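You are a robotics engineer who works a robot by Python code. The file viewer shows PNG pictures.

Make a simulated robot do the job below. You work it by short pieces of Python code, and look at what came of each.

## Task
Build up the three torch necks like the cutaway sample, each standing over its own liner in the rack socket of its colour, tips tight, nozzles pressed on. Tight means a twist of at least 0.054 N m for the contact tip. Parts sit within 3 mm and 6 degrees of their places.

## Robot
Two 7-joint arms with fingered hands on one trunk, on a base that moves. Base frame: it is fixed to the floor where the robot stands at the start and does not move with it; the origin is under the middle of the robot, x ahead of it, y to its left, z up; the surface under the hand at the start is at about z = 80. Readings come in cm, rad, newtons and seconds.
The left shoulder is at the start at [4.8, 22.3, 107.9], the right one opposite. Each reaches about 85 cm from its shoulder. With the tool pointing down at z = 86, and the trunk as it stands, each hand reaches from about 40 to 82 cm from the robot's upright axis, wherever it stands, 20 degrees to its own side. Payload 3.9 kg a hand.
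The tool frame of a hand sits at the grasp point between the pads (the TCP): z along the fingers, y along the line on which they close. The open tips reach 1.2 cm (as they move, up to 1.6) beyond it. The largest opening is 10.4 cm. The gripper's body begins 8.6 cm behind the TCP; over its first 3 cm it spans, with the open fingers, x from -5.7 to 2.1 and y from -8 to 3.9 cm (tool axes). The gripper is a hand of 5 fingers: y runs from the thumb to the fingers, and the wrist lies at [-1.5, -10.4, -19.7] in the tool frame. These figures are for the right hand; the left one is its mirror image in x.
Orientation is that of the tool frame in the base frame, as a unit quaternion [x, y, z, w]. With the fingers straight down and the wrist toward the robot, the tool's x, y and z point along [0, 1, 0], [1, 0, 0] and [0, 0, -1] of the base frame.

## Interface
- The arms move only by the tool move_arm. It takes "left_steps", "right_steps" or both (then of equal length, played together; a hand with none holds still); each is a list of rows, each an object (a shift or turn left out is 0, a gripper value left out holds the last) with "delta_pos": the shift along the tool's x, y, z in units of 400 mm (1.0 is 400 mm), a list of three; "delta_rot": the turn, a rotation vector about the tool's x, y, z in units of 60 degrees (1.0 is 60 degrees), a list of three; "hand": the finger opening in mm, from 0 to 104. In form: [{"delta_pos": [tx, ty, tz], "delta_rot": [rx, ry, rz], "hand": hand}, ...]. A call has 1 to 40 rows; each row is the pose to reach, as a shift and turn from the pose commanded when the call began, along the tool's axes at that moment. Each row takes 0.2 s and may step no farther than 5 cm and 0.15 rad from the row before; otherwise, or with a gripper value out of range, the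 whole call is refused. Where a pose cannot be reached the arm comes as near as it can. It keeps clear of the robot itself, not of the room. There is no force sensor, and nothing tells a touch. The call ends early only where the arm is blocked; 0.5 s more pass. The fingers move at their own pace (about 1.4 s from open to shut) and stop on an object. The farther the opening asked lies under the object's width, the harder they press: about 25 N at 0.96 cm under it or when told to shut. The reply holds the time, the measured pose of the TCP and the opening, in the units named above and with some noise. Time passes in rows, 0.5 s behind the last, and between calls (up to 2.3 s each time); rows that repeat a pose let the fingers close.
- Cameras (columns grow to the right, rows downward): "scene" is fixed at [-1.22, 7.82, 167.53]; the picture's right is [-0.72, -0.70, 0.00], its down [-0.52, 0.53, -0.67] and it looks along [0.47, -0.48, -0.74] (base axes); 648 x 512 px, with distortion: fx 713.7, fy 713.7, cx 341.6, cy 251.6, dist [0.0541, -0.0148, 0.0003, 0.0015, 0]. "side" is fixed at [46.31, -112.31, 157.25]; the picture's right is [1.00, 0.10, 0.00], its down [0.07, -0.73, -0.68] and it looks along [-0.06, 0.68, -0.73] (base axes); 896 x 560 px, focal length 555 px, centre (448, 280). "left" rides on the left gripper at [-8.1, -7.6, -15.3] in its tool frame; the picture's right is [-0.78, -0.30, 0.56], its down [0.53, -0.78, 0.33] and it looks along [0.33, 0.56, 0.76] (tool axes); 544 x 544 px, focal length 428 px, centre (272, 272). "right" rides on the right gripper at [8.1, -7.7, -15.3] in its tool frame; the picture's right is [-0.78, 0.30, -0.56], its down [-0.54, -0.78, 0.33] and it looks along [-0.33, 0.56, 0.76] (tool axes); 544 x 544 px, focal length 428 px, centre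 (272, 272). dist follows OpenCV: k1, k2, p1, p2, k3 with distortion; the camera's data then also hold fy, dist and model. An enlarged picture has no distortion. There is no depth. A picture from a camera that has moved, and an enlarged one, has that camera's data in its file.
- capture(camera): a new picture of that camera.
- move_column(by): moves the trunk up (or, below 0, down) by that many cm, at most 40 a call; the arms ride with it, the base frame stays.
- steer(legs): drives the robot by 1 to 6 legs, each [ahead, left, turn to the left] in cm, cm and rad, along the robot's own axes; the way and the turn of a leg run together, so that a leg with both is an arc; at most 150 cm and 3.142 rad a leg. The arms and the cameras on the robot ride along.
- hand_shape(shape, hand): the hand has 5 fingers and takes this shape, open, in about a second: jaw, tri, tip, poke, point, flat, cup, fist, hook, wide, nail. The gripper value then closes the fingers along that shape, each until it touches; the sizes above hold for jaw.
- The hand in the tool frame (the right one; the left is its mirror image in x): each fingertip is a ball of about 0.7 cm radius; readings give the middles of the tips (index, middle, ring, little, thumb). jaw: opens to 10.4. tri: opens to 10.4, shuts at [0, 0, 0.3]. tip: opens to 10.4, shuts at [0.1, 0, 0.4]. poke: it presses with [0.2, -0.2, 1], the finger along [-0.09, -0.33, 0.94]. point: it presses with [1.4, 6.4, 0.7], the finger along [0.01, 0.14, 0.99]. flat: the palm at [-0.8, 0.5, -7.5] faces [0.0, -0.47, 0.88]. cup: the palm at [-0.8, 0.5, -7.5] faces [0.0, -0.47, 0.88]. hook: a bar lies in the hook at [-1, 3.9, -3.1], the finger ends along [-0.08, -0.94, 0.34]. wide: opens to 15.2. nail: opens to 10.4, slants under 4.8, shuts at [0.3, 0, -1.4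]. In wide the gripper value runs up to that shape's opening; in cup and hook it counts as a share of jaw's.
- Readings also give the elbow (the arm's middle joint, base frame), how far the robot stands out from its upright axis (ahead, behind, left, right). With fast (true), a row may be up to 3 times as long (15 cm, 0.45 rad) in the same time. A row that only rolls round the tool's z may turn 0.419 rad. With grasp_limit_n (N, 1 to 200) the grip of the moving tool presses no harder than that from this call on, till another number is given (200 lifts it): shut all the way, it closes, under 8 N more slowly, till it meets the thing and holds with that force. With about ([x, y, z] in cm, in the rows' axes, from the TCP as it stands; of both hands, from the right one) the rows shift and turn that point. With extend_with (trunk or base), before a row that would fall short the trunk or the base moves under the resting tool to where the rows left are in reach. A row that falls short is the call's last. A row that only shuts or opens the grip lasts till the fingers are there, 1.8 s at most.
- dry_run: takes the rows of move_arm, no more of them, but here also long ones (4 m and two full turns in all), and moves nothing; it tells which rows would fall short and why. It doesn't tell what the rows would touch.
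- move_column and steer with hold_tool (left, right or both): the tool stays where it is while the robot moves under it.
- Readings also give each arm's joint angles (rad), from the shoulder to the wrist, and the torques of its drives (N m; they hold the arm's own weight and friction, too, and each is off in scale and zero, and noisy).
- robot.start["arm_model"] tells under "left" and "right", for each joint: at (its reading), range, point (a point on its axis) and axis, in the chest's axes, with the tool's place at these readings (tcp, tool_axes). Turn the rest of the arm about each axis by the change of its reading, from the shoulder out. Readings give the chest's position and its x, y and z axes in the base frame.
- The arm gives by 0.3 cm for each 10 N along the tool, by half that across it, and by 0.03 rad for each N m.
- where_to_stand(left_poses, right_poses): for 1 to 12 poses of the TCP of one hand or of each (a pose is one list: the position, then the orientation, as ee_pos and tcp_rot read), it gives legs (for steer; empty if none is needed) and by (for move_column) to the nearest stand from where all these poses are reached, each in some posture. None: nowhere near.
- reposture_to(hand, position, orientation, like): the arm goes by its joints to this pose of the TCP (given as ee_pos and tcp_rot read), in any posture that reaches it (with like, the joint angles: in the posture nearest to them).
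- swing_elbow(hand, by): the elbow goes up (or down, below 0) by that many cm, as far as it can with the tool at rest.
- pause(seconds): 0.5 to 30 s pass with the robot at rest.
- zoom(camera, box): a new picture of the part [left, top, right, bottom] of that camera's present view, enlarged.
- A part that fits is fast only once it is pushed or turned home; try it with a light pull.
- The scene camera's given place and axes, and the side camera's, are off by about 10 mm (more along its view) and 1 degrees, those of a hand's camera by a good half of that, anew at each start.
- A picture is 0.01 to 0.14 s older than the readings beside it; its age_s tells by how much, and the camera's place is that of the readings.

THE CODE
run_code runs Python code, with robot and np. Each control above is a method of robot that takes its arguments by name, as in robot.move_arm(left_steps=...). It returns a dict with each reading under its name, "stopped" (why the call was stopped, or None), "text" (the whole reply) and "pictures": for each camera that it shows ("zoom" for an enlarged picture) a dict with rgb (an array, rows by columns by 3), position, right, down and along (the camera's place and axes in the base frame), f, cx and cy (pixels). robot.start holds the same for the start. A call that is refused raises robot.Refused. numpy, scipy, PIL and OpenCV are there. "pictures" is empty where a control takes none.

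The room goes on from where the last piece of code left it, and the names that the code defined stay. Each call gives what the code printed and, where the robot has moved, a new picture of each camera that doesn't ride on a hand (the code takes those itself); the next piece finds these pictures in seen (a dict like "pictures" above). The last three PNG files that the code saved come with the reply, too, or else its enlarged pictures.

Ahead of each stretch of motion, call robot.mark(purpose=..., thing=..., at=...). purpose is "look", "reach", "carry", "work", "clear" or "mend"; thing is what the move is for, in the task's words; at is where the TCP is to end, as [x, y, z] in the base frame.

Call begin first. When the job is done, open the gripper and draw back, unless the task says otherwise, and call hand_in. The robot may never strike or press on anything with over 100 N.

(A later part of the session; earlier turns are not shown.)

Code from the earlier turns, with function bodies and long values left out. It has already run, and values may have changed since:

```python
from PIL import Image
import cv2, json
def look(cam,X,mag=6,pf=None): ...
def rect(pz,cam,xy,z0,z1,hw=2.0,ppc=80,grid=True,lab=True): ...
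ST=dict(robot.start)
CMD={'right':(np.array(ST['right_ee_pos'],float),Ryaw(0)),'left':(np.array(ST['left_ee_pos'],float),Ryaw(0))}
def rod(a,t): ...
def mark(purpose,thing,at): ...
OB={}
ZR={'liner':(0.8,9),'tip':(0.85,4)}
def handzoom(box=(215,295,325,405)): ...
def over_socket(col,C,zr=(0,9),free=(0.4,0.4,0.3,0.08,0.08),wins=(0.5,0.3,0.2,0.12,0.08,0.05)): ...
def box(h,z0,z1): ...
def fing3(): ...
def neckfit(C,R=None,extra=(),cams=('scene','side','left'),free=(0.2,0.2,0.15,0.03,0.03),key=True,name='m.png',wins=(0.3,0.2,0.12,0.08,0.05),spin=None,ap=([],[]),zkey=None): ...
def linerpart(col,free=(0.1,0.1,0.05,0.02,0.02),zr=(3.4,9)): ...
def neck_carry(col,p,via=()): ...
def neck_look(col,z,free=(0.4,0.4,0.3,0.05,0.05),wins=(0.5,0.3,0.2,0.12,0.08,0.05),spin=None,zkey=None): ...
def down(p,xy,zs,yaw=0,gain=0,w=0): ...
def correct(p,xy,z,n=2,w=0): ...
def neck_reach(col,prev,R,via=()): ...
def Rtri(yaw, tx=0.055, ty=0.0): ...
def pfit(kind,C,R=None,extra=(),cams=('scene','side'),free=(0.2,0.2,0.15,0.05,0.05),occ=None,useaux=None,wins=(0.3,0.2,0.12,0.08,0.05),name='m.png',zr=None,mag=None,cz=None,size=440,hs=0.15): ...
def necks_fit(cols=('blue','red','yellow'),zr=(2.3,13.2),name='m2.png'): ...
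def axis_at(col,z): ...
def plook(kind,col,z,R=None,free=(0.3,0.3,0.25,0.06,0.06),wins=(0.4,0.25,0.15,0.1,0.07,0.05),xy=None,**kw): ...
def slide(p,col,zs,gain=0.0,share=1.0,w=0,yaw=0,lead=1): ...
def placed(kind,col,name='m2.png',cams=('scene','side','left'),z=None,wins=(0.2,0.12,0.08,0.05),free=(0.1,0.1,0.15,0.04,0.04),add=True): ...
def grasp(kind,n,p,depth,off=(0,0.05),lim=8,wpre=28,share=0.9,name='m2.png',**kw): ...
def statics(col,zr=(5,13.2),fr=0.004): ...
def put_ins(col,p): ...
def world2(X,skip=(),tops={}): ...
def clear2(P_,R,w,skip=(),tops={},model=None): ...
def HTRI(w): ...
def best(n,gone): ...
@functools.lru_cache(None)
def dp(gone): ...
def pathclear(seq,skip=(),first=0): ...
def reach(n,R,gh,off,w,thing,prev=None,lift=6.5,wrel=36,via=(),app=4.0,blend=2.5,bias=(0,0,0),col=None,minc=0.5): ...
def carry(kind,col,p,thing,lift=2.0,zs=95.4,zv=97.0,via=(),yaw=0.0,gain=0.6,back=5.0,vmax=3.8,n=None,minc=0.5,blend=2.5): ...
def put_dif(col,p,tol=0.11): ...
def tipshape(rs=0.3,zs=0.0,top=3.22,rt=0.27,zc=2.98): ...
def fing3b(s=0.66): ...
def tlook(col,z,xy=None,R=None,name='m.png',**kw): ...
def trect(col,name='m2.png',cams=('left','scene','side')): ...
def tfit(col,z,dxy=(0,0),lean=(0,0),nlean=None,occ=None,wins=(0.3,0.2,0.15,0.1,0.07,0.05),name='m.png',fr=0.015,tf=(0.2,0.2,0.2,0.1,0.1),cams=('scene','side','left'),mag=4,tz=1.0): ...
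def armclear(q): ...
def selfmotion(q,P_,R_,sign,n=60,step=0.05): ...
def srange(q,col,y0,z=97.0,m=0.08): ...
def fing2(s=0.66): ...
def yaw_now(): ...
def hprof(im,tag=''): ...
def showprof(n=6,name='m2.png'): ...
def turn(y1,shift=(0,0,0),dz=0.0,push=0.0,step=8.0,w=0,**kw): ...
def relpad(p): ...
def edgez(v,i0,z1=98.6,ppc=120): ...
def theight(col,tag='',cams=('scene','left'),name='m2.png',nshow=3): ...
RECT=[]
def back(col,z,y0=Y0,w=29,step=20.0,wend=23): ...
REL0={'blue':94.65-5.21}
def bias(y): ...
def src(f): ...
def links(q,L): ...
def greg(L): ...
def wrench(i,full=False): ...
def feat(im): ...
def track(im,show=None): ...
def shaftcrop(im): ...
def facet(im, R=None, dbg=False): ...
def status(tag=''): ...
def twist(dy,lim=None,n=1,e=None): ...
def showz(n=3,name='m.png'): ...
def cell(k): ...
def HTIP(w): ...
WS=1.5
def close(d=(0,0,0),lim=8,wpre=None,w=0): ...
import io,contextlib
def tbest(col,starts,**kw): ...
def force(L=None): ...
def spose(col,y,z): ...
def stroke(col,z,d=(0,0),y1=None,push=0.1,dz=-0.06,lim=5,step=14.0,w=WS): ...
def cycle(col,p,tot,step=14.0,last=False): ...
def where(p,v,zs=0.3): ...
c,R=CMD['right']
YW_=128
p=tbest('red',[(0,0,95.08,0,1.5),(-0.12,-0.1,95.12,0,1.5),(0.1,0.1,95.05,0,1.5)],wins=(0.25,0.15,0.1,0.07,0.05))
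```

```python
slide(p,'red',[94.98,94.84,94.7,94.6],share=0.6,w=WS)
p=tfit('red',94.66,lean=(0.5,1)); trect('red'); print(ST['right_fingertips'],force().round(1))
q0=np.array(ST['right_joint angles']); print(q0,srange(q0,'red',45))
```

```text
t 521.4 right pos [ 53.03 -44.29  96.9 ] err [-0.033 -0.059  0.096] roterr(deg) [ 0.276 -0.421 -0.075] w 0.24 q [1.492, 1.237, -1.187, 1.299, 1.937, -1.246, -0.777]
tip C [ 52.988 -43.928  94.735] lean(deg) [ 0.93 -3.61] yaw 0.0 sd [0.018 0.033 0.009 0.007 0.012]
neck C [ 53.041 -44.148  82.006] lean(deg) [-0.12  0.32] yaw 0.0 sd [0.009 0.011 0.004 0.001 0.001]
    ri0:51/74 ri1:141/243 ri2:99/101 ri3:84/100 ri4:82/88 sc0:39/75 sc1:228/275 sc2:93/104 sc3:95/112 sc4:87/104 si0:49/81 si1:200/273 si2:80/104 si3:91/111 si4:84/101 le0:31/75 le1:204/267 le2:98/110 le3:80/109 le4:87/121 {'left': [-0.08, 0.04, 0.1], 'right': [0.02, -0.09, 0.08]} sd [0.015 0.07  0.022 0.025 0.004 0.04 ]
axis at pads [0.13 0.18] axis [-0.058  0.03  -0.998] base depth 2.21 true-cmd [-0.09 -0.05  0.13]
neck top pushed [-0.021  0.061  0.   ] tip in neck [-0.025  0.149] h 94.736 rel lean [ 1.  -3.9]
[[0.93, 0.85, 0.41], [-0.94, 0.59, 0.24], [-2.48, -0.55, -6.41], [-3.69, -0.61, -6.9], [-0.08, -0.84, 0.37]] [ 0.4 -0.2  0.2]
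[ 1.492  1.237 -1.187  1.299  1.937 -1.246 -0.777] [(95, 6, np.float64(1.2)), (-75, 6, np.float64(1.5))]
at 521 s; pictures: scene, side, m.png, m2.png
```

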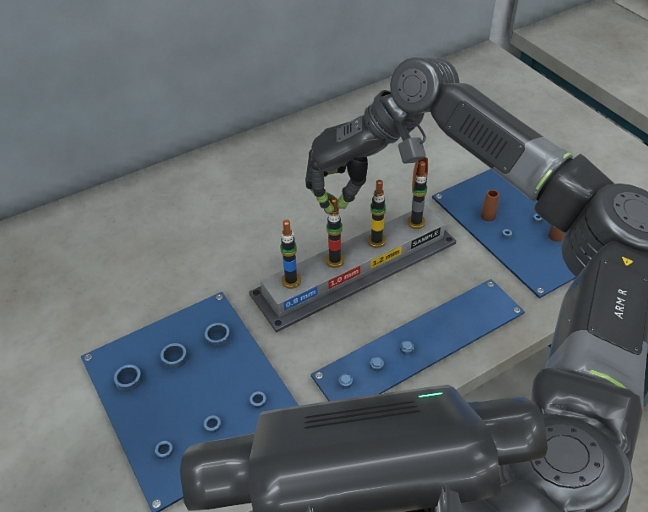

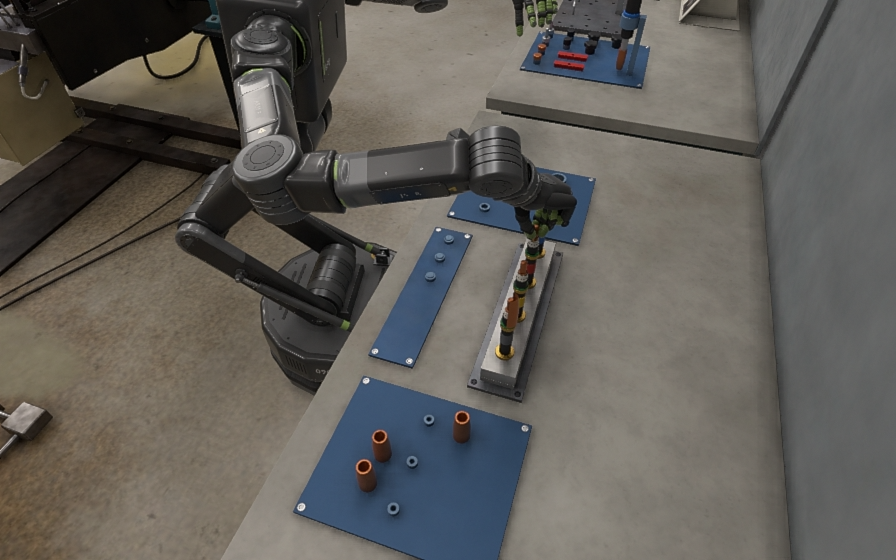

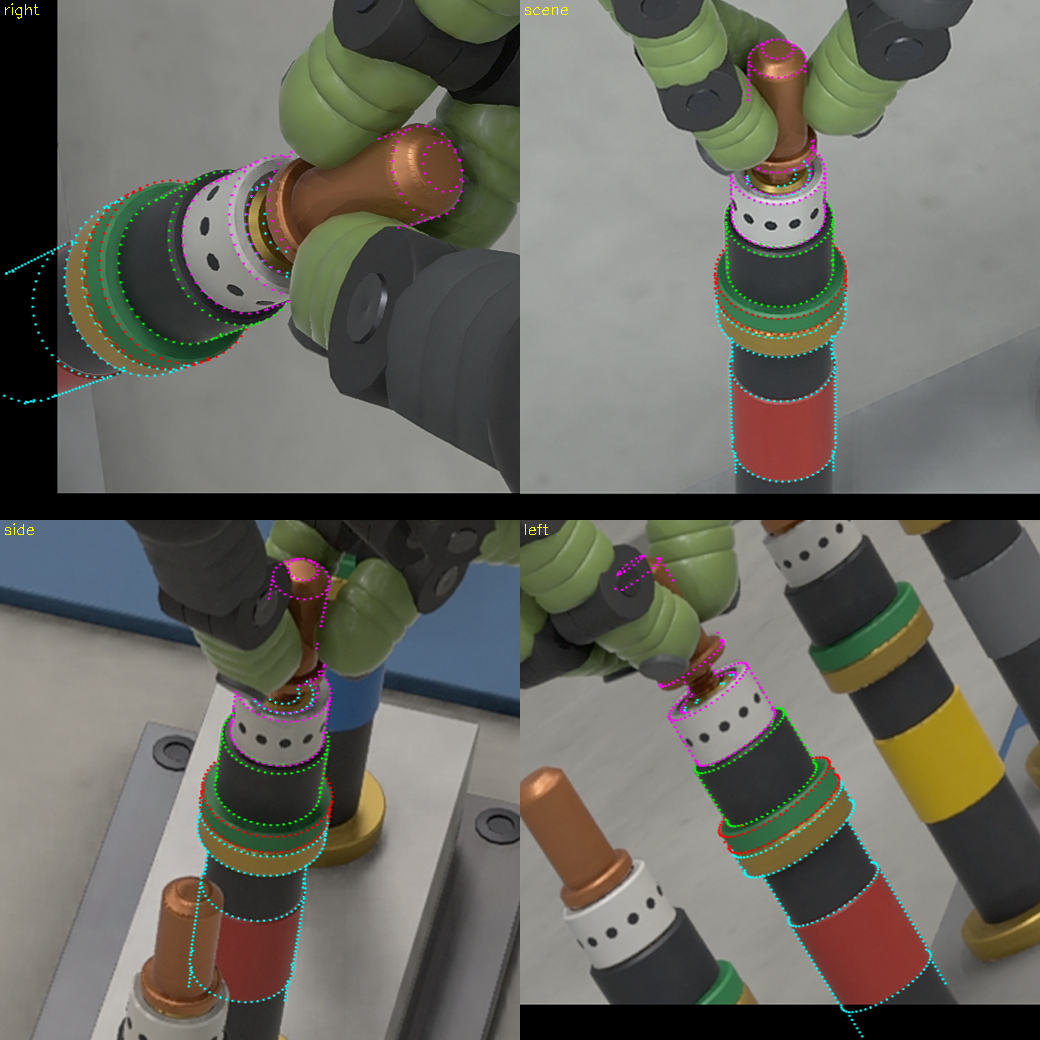

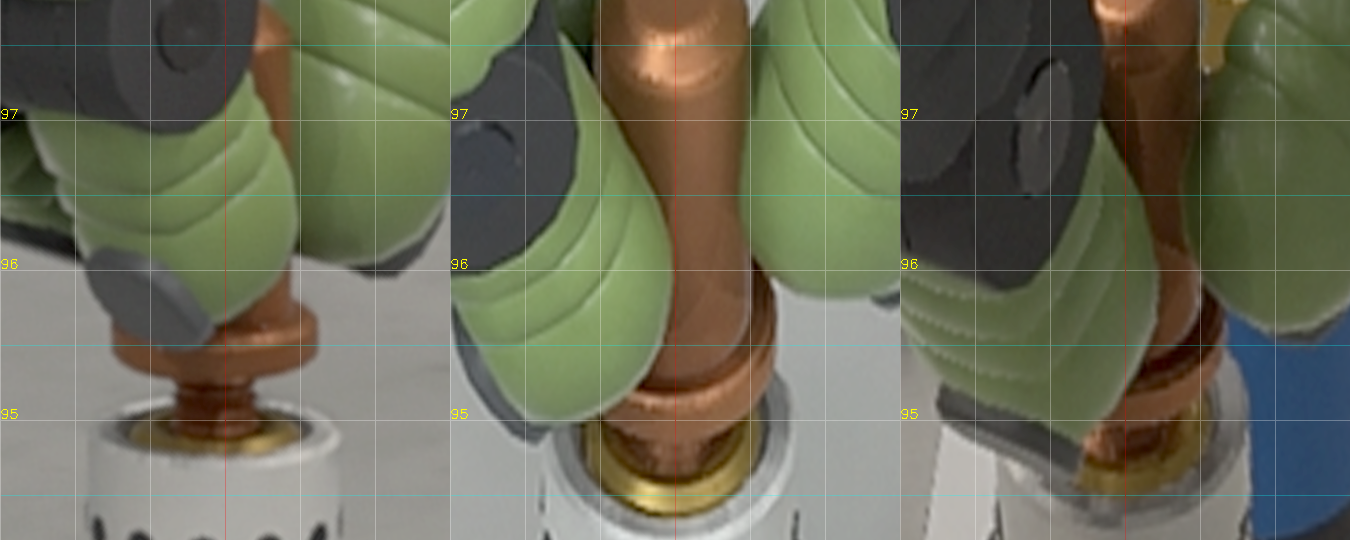

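```python
Y0,Y1=93,-76
c,R=CMD['right']; mark('work','contact tip on the red neck',c); y=yaw_now()
HS=[handzoom().copy()]
stroke('red',c[2],push=0.12,dz=-0.04,step=13); tot=y-Y1
HS.append(handzoom().copy())
Image.fromarray(np.hstack(HS)).save('m3.png')
p=tfit('red',94.6)
```

```text
t 524.2 right pos [ 53.12 -43.99  96.82] err [0.09  0.096 0.185] roterr(deg) [ 0.053 -0.19  -0.2  ] w 0.31 q [1.635, 1.0, -1.368, 1.618, 0.86, -1.941, 1.747]
[[0.93, 0.85, 0.41], [-0.94, 0.59, 0.24]] [-0.01, -1.0, 0.22] [22.99, -48.84, 110.65] F [-0.6  0.6  1.9]
tip C [ 53.095 -44.14   94.637] lean(deg) [-0.22 -0.72] yaw -0.0 sd [0.016 0.03  0.012 0.007 0.012]
neck C [ 53.024 -44.12   82.017] lean(deg) [ 0.26 -0.11] yaw 0.0 sd [0.008 0.012 0.004 0.001 0.001]
    ri0:64/84 ri1:151/237 ri2:97/100 ri3:72/96 ri4:73/78 sc0:34/73 sc1:219/269 sc2:89/104 sc3:92/112 sc4:69/94 si0:19/58 si1:194/280 si2:81/104 si3:87/111 si4:78/108 le0:22/36 le1:205/267 le2:97/110 le3:73/109 le4:73/121 {'left': [-0.07, 0.07, 0.12], 'right': [0.08, 0.12, 0.08]} sd [0.015 0.072 0.023 0.014 0.025 0.048]
axis at pads [0.04 0.17] axis [-0.003  0.066 -0.998] base depth 2.27 true-cmd [-0.02  0.09  0.27]
neck top pushed [ 0.048 -0.008  0.011] tip in neck [0.014 0.003] h 94.626 rel lean [-0.5 -0.6]
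at 524 s; pictures: scene, side, m3.png, m.png
```

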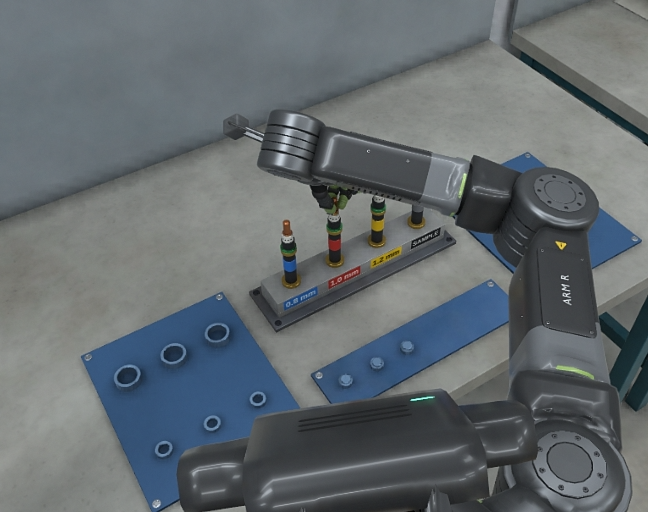

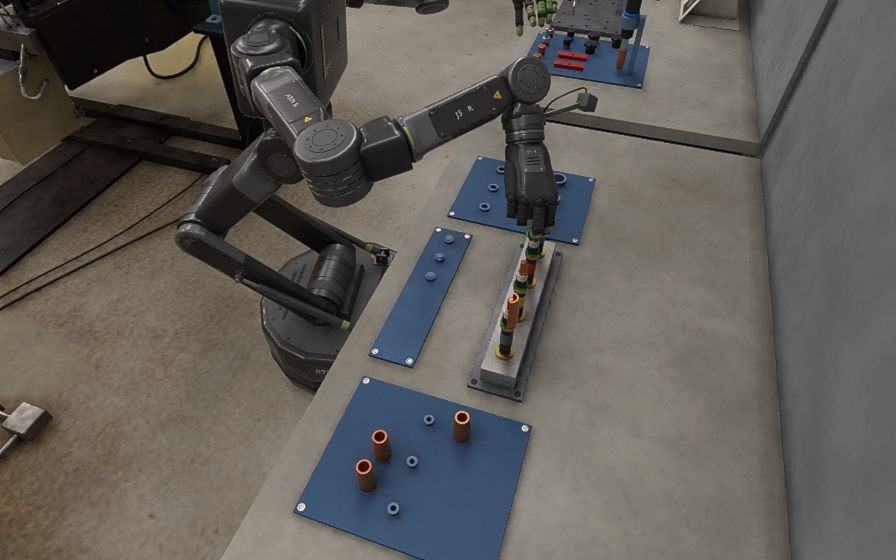

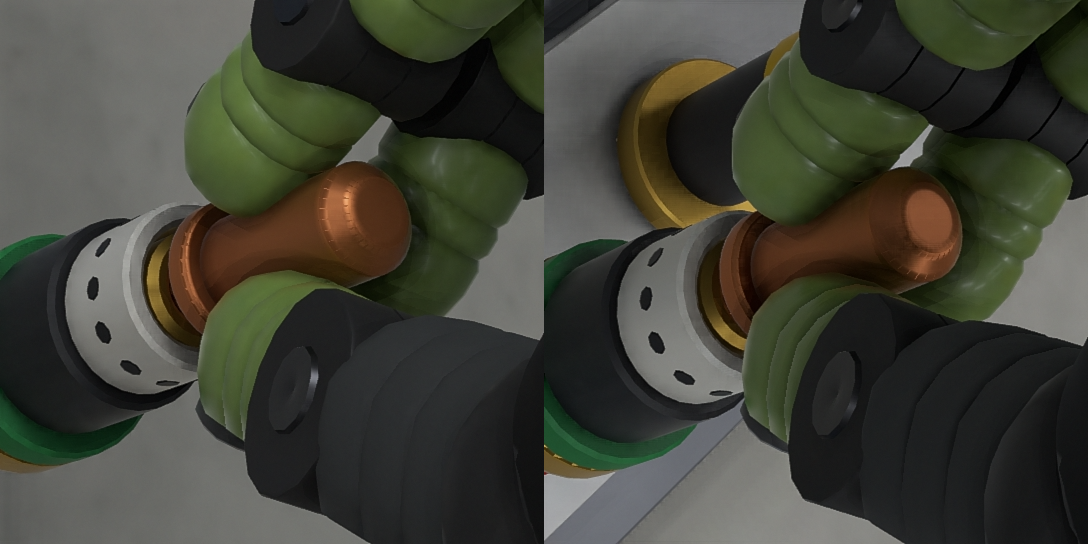

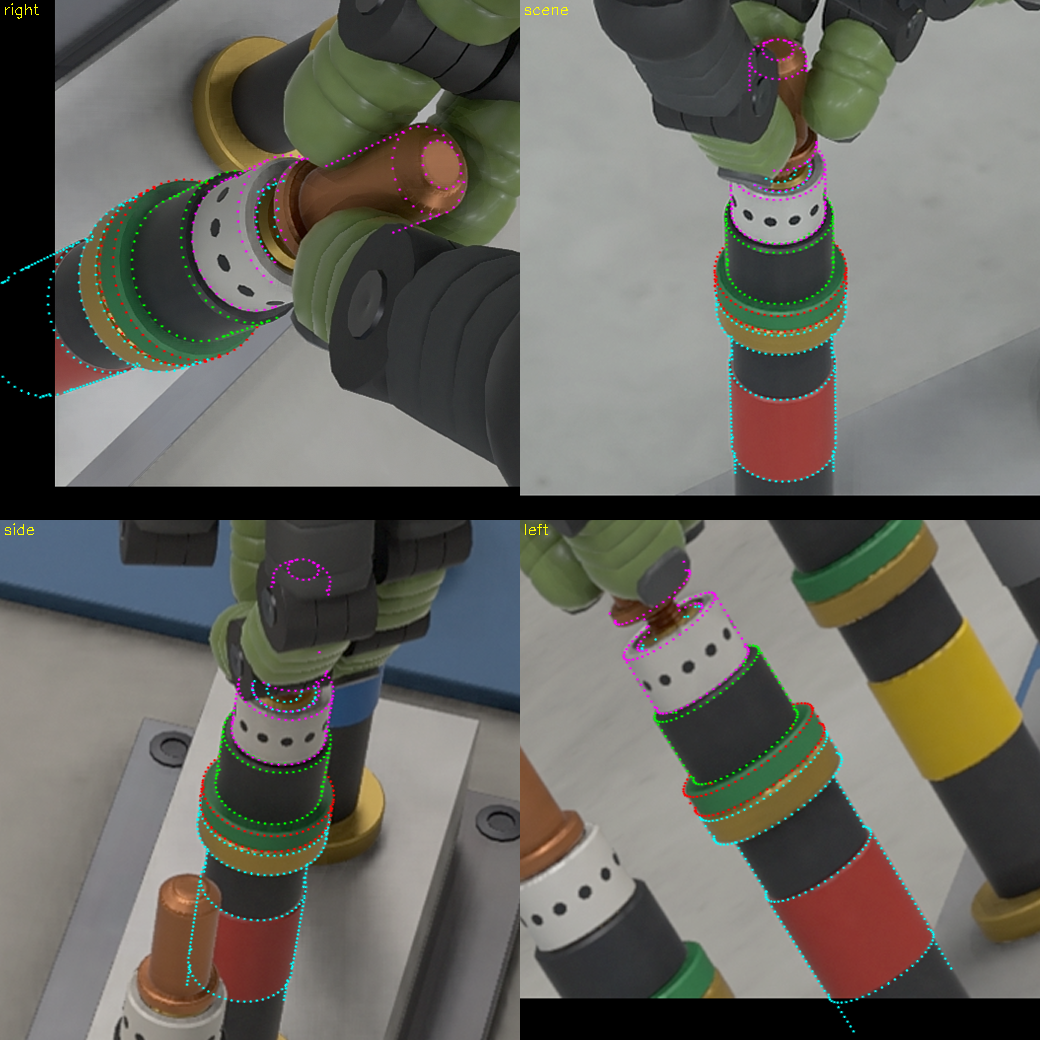

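```python
back('red',96.97,y0=Y0,w=27,wend=19)
rel=theight('red','%d'%tot)
with contextlib.redirect_stdout(io.StringIO()): p=tfit('red',94.62,occ=fing3b(),fr=0.003,wins=(0.3,0.2,0.15,0.1,0.07,0.05),tf=(0.03,0.03,0.05,0.01,0.01))
print(rel,p['h'],p['h']-rel,p['pad'],ST['right_joint angles']); REL0['red']=round(p['h']-rel,2)
if 94.55<p['h']<94.68: p,tot=cycle('red',p,tot)
```

```text
t 528.0 right pos [ 52.94 -44.29  97.14] err [-0.214  0.115  0.178] roterr(deg) [ 0.409 -0.074  0.094] w 2.38 q [1.627, 0.843, -1.183, 0.588, 1.967, -1.923, -1.717]
[26.91, -45.77, 111.35]
top 98.122 diffuser edge 93.006 rel 5.116
5.11580863249624 94.67773886906548 89.56193023656924 [-0.126  0.226  0.3  ] [1.627, 0.843, -1.183, 0.588, 1.967, -1.923, -1.717]
t 532.5 right pos [ 52.99 -44.18  96.98] err [-0.04  -0.094  0.05 ] roterr(deg) [ 0.394 -0.142  0.029] w 0.12 q [1.637, 1.002, -1.375, 1.614, 0.866, -1.934, 1.747]
[[1.03, 0.74, 0.38], [-0.72, 0.63, 0.25]] [-0.22, -0.91, 0.36] [22.86, -48.89, 111.09] F [-0.2  0.4  0.1]
t 536.0 right pos [ 53.18 -44.49  97.  ] err [ 0.026 -0.085 -0.04 ] roterr(deg) [ 0.3   -0.303 -0.027] w 2.3 q [1.639, 0.836, -1.215, 0.567, 1.981, -1.918, -1.735]
[26.75, -45.52, 112.03]
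top 98.104 diffuser edge 93.035 rel 5.069
==> h 94.629 fit 94.644 tot 290 pad [0.09 0.32 0.3 ]
at 536 s; pictures: scene, side, m2.png, m.png
```

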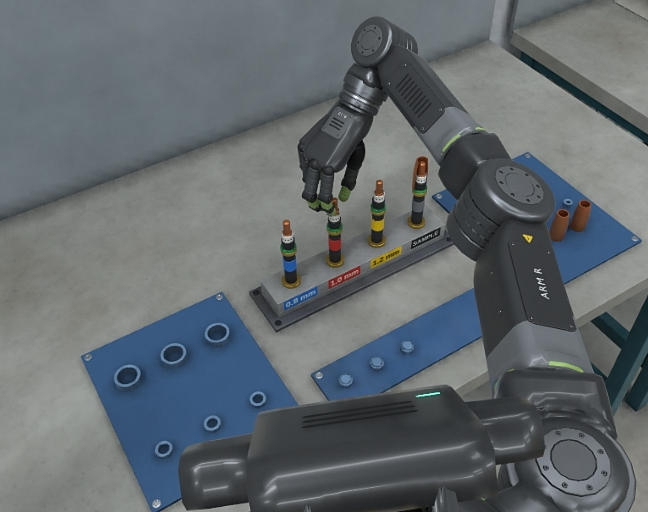

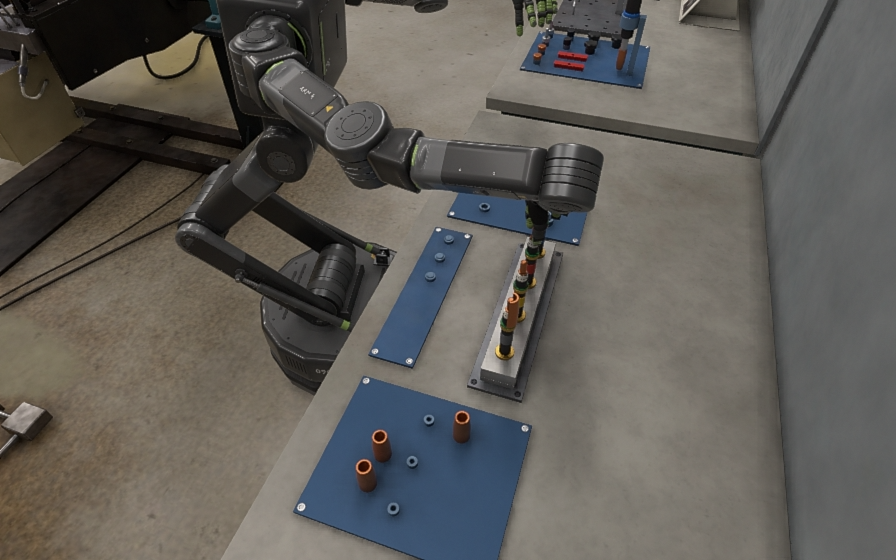

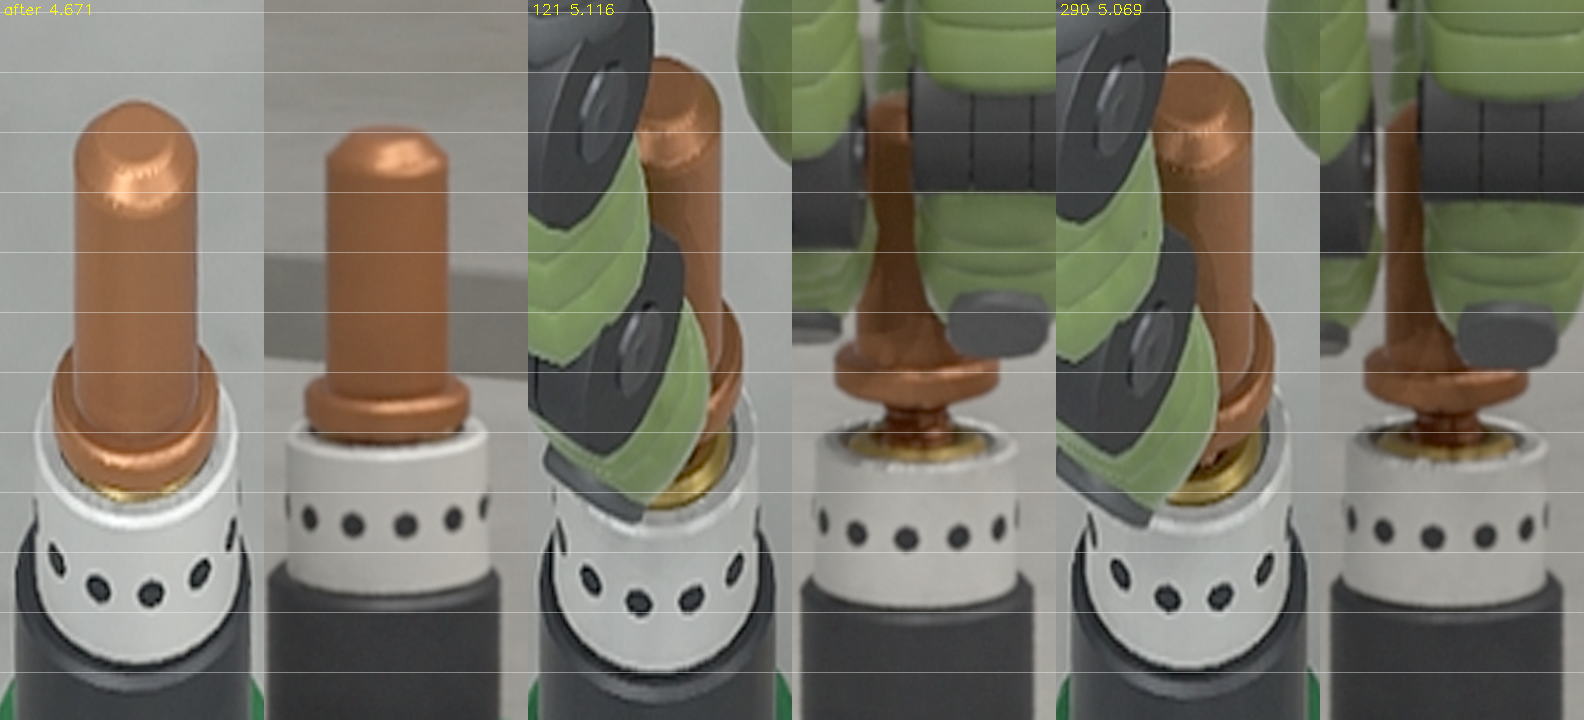

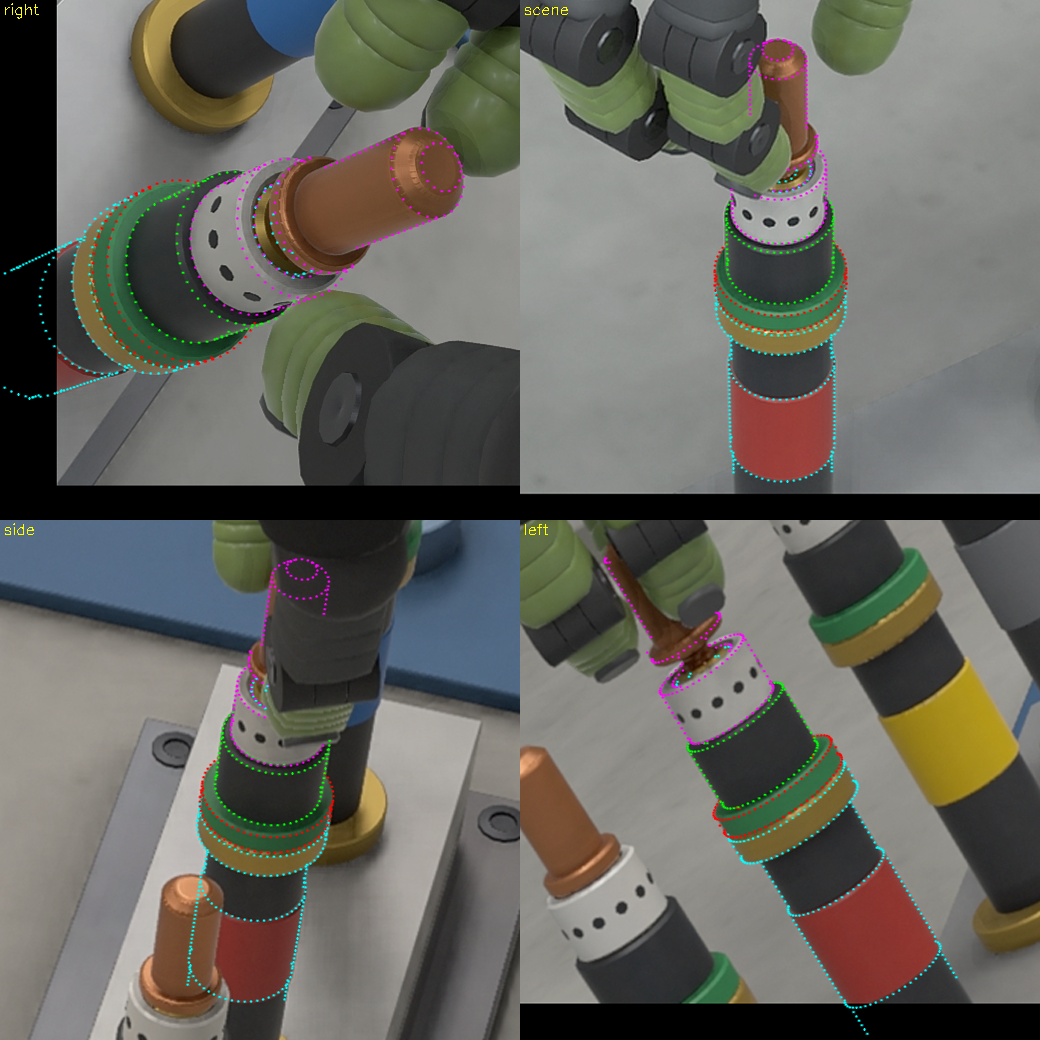

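```python
for i in range(8):
    h0=p['h']; p,tot=cycle('red',p,tot)
    if h0-p['h']<0.025 or p['h']<94.28: break
Image.fromarray(np.hstack([cv2.resize(h_,(400,400)) for h_ in HS[-4:]])).save('m.png')
```

```text
t 540.5 right pos [ 52.96 -44.24  96.95] err [-0.07  -0.154  0.069] roterr(deg) [-0.161 -0.325  0.03 ] w 0.0 q [1.614, 1.0, -1.36, 1.62, 0.846, -1.934, 1.747]
[[0.87, 0.82, 0.57], [-0.89, 0.35, 0.39]] [0.02, -1.05, 0.33] [22.93, -48.6, 110.98] F [-0.2  0.9  0.2]
t 544.4 right pos [ 53.02 -44.4   96.94] err [-0.134  0.005 -0.051] roterr(deg) [ 0.64  -0.177 -0.139] w 2.19 q [1.663, 0.857, -1.253, 0.597, 2.021, -1.913, -1.716]
[26.61, -45.6, 111.48]
top 98.067 diffuser edge 93.036 rel 5.031
==> h 94.591 fit 94.605 tot 459 pad [-0.07  0.2   0.3 ]
t 548.5 right pos [ 53.08 -44.1   96.97] err [ 0.05  -0.014  0.127] roterr(deg) [ 0.195 -0.404 -0.193] w 0.24 q [1.669, 1.005, -1.405, 1.623, 0.88, -1.934, 1.763]
[[0.84, 0.78, 0.38], [-0.85, 0.7, 0.4]] [0.04, -0.95, 0.17] [23.15, -48.93, 111.26] F [ 0.2  0.2 -0.6]
t 552.5 right pos [ 53.02 -44.5   96.94] err [-0.134 -0.095 -0.013] roterr(deg) [ 0.526 -0.18  -0.139] w 2.04 q [1.663, 0.848, -1.271, 0.581, 2.028, -1.909, -1.728]
[26.95, -45.6, 111.86]
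top 97.918 diffuser edge 93.037 rel 4.881
==> h 94.441 fit 94.454 tot 628 pad [-0.01  0.29  0.3 ]
t 556.8 right pos [ 52.97 -44.09  96.9 ] err [-0.06  -0.004  0.207] roterr(deg) [-0.105 -0.783 -0.071] w 0.01 q [1.677, 1.009, -1.433, 1.628, 0.883, -1.916, 1.777]
[[0.86, 0.4, 0.44], [-0.91, 0.7, 0.37]] [-0.02, -1.01, 0.19] [22.78, -48.8, 111.39] F [0.5 0.8 2.5]
t 560.8 right pos [ 53.01 -44.44  96.72] err [-0.144 -0.035 -0.083] roterr(deg) [ 0.52   0.053 -0.247] w 1.94 q [1.663, 0.852, -1.278, 0.59, 2.033, -1.902, -1.723]
[26.64, -45.65, 111.77]
top 97.954 diffuser edge 93.035 rel 4.919
==> h 94.479 fit 94.507 tot 797 pad [-0.01  0.23  0.3 ]
at 561 s; pictures: scene, side, m2.png, m.png
```

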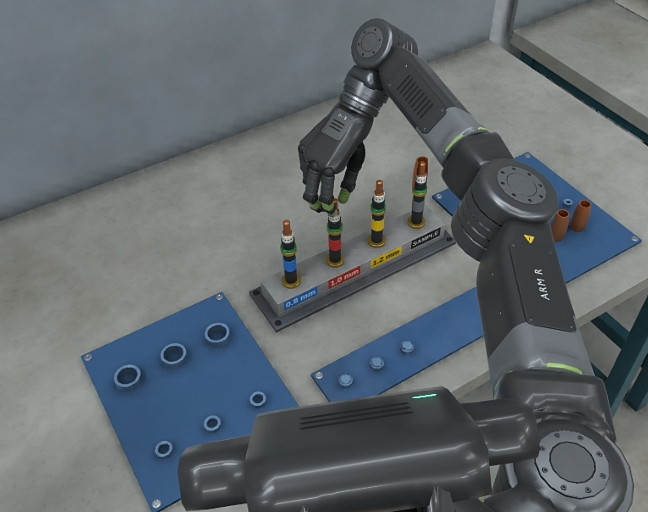

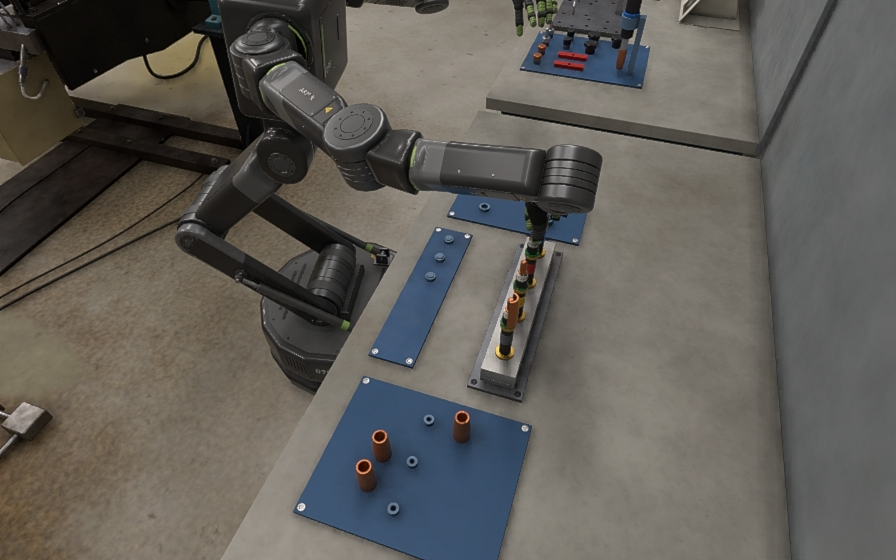

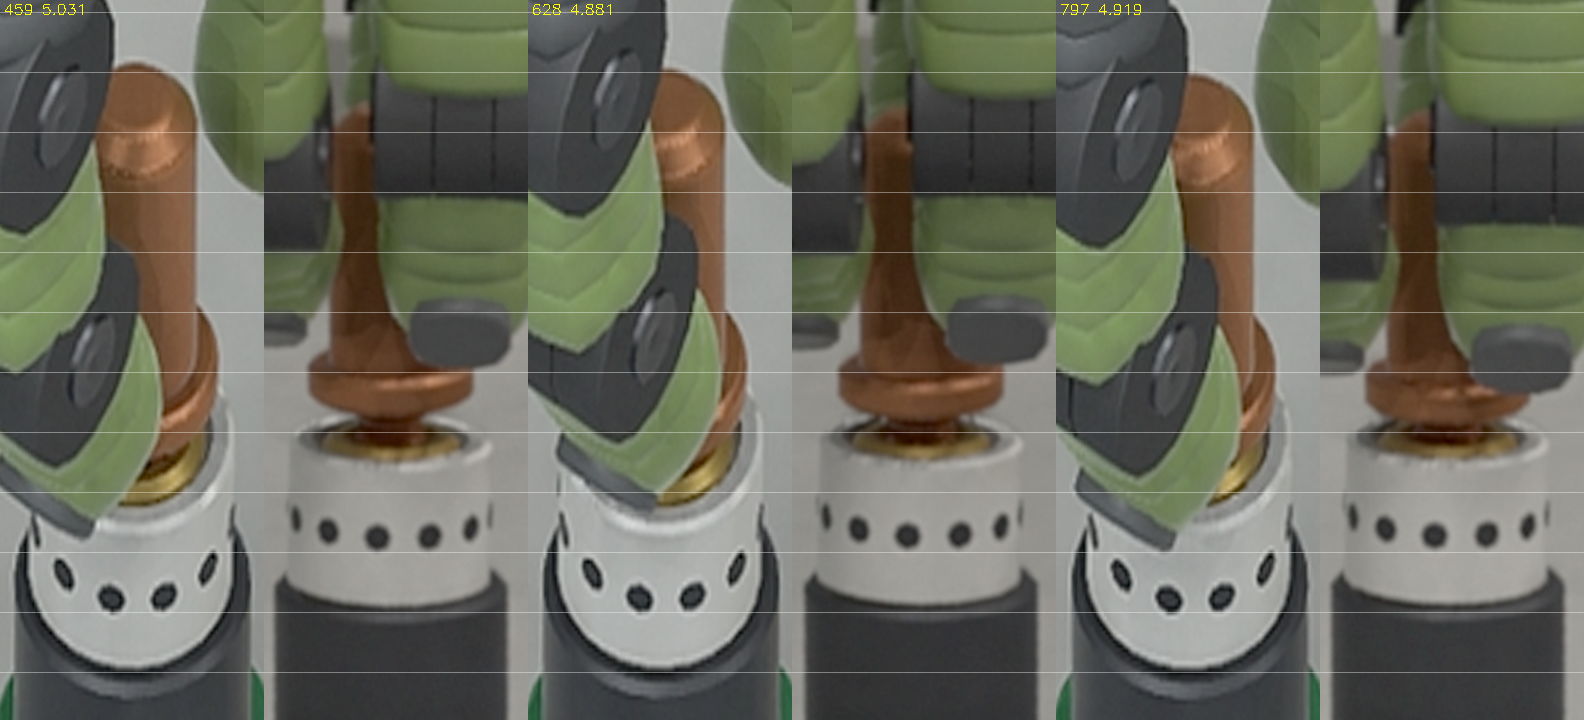

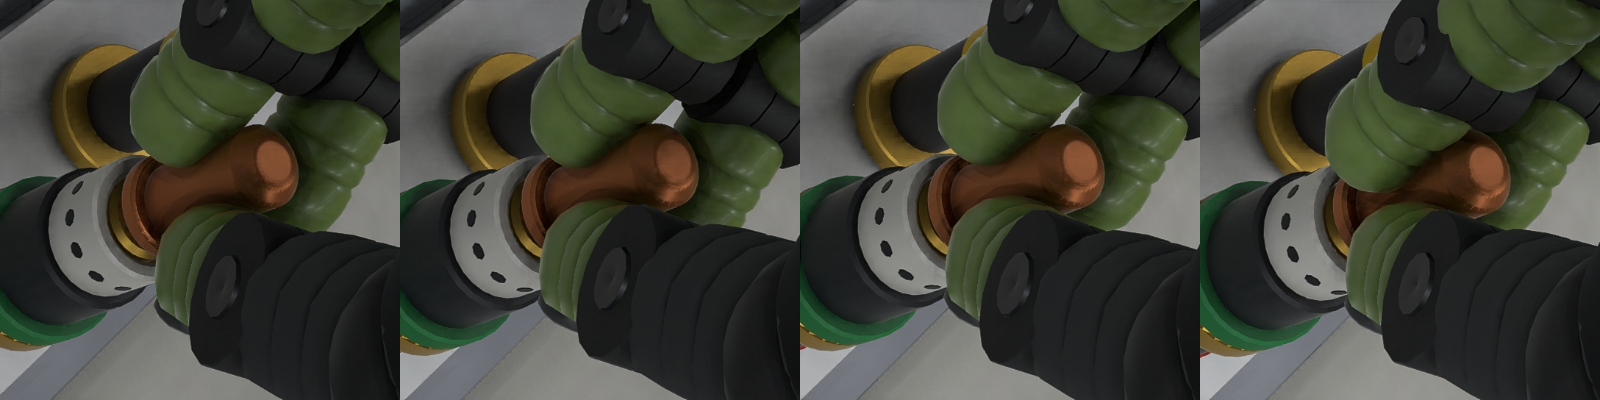

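```python
def theight(col,tag='',cams=('scene','left'),name='m2.png',nshow=3,dx=0):
    a_=axis_at(col,96)[:2]; ims=[rect(look(cm,axis_at(col,96),6),cm,a_,92.6,98.6,hw=1.1,ppc=120,grid=False) for cm in cams]
    im=ims[0].astype(float); x=im.shape[1]//2; c_=im[:,x-8:x+9].mean(1); lum=c_.mean(1); dx=DXC.get(col,0)
    c2=im[:,x+dx-5:x+dx+6].mean(1) if dx else c_; red=c2[:,0]-c2[:,2]
    top=edgez(red,int(np.argmax(red>35))); g=lum[646:712]-lum[650:716]; bot=edgez(lum,648+int(g.argmax()))
    print('top %.3f diffuser edge %.3f rel %.3f'%(top,bot,top-bot))
    M=np.hstack(ims).copy()
    for zz in np.arange(93,98.6,0.5): y=int(round((98.6-zz)*120)); M[y]=(M[y]*0.6+100).astype(np.uint8)
    cv2.putText(M,'%s %.3f'%(tag,top-bot),(3,14),0,0.5,(255,255,0),1); RECT.append(M); Image.fromarray(np.hstack(RECT[-nshow:])).save(name); return top-bot
DXC={'red':16}
rel=theight('red','797'); REL0['red']=94.503-rel; p['h']=94.503; print(REL0)
for i in range(6):
    h0=p['h']; p,tot=cycle('red',p,tot)
    if not 0.025<h0-p['h']<0.075 or p['h']<94.28: break
Image.fromarray(np.hstack([cv2.resize(h_,(400,400)) for h_ in HS[-4:]])).save('m.png')
```

```text
top 97.958 diffuser edge 93.035 rel 4.923
{'blue': 89.44000000000001, 'yellow': 89.56, 'red': np.float64(89.57976142051169)}
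t 564.7 right pos [ 53.02 -44.06  96.65] err [-0.01   0.026 -0.105] roterr(deg) [-0.06  -0.204 -0.2  ] w 0.01 q [1.642, 1.0, -1.405, 1.613, 0.869, -1.918, 1.763]
[[0.94, 0.62, 0.54], [-0.9, 0.82, 0.43]] [-0.1, -0.77, 0.33] [23.12, -48.75, 111.69] F [-0.2  1.3  0.1]
t 568.1 right pos [ 53.09 -44.49  96.72] err [-0.064 -0.085 -0.145] roterr(deg) [ 0.415 -0.3   -0.027] w 2.47 q [1.693, 0.855, -1.372, 0.583, 2.1, -1.887, -1.742]
[26.95, -45.83, 112.26]
top 97.933 diffuser edge 93.048 rel 4.885
==> h 94.465 fit 94.481 tot 966 pad [0.   0.35 0.3 ]
t 572.7 right pos [ 52.98 -44.13  96.71] err [-0.05  -0.044 -0.007] roterr(deg) [ 0.298 -0.278 -0.323] w 0.0 q [1.667, 1.005, -1.433, 1.616, 0.89, -1.911, 1.775]
[[0.95, 0.54, 0.52], [-0.93, 0.68, 0.41]] [0.03, -0.99, 0.3] [22.67, -48.71, 111.93] F [0.7 0.3 1.2]
t 576.6 right pos [ 53.11 -44.33  96.89] err [-0.044  0.075  0.063] roterr(deg) [ 0.303 -0.421  0.084] w 2.18 q [1.672, 0.852, -1.297, 0.588, 2.046, -1.901, -1.731]
[26.85, -45.67, 111.91]
top 97.881 diffuser edge 93.035 rel 4.846
==> h 94.426 fit 94.438 tot 1135 pad [0.03 0.29 0.3 ]
t 580.9 right pos [ 52.95 -43.99  96.72] err [-0.08   0.096  0.042] roterr(deg) [ 0.222 -0.628 -0.073] w 0.03 q [1.676, 1.007, -1.457, 1.623, 0.894, -1.895, 1.789]
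[[0.92, 0.67, 0.39], [-0.92, 0.76, 0.45]] [0.01, -0.84, 0.24] [22.56, -48.93, 112.1] F [0.6 0.7 2.1]
t 584.9 right pos [ 53.04 -44.43  96.87] err [-0.114 -0.025  0.082] roterr(deg) [ 0.418 -0.415 -0.03 ] w 2.36 q [1.688, 0.86, -1.353, 0.599, 2.089, -1.885, -1.733]
[26.37, -45.6, 112.19]
top 97.839 diffuser edge 93.037 rel 4.801
==> h 94.381 fit 94.397 tot 1304 pad [0.03 0.2  0.3 ]
t 589.1 right pos [ 52.97 -44.08  96.76] err [-0.06   0.006  0.127] roterr(deg) [ 0.08  -0.411  0.034] w 0.4 q [1.696, 1.009, -1.487, 1.62, 0.908, -1.888, 1.791]
[[0.93, 0.82, 0.38], [-0.77, 0.77, 0.42]] [-0.04, -0.9, 0.19] [22.64, -49.08, 112.45] F [ 0.3  0.4 -0.3]
t 592.9 right pos [ 53.09 -44.43  96.95] err [-0.064 -0.025  0.207] roterr(deg) [ 0.297 -0.192  0.091] w 2.28 q [1.656, 0.846, -1.29, 0.578, 2.039, -1.899, -1.74]
[26.84, -45.62, 112.06]
top 97.791 diffuser edge 93.035 rel 4.756
==> h 94.336 fit 94.339 tot 1473 pad [-0.   0.3  0.3]
t 597.4 right pos [ 52.97 -44.01  96.66] err [-0.06   0.076  0.072] roterr(deg) [ 0.181 -0.287 -0.082] w 0.08 q [1.709, 1.007, -1.501, 1.618, 0.915, -1.887, 1.794]
[[0.99, 0.5, 0.43], [-0.75, 0.71, 0.47]] [-0.14, -1.07, 0.31] [22.45, -48.82, 112.6] F [ 1.1 -0.1  0.6]
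t 601.2 right pos [ 53.13 -44.55  96.5 ] err [-0.024 -0.145 -0.198] roterr(deg) [ 0.294 -0.074 -0.021] w 2.12 q [1.684, 0.855, -1.346, 0.588, 2.082, -1.888, -1.737]
[26.91, -45.77, 111.71]
top 97.754 diffuser edge 93.009 rel 4.745
==> h 94.324 fit 94.333 tot 1642 pad [0.03 0.31 0.3 ]
at 601 s; pictures: scene, side, m2.png, m.png
```

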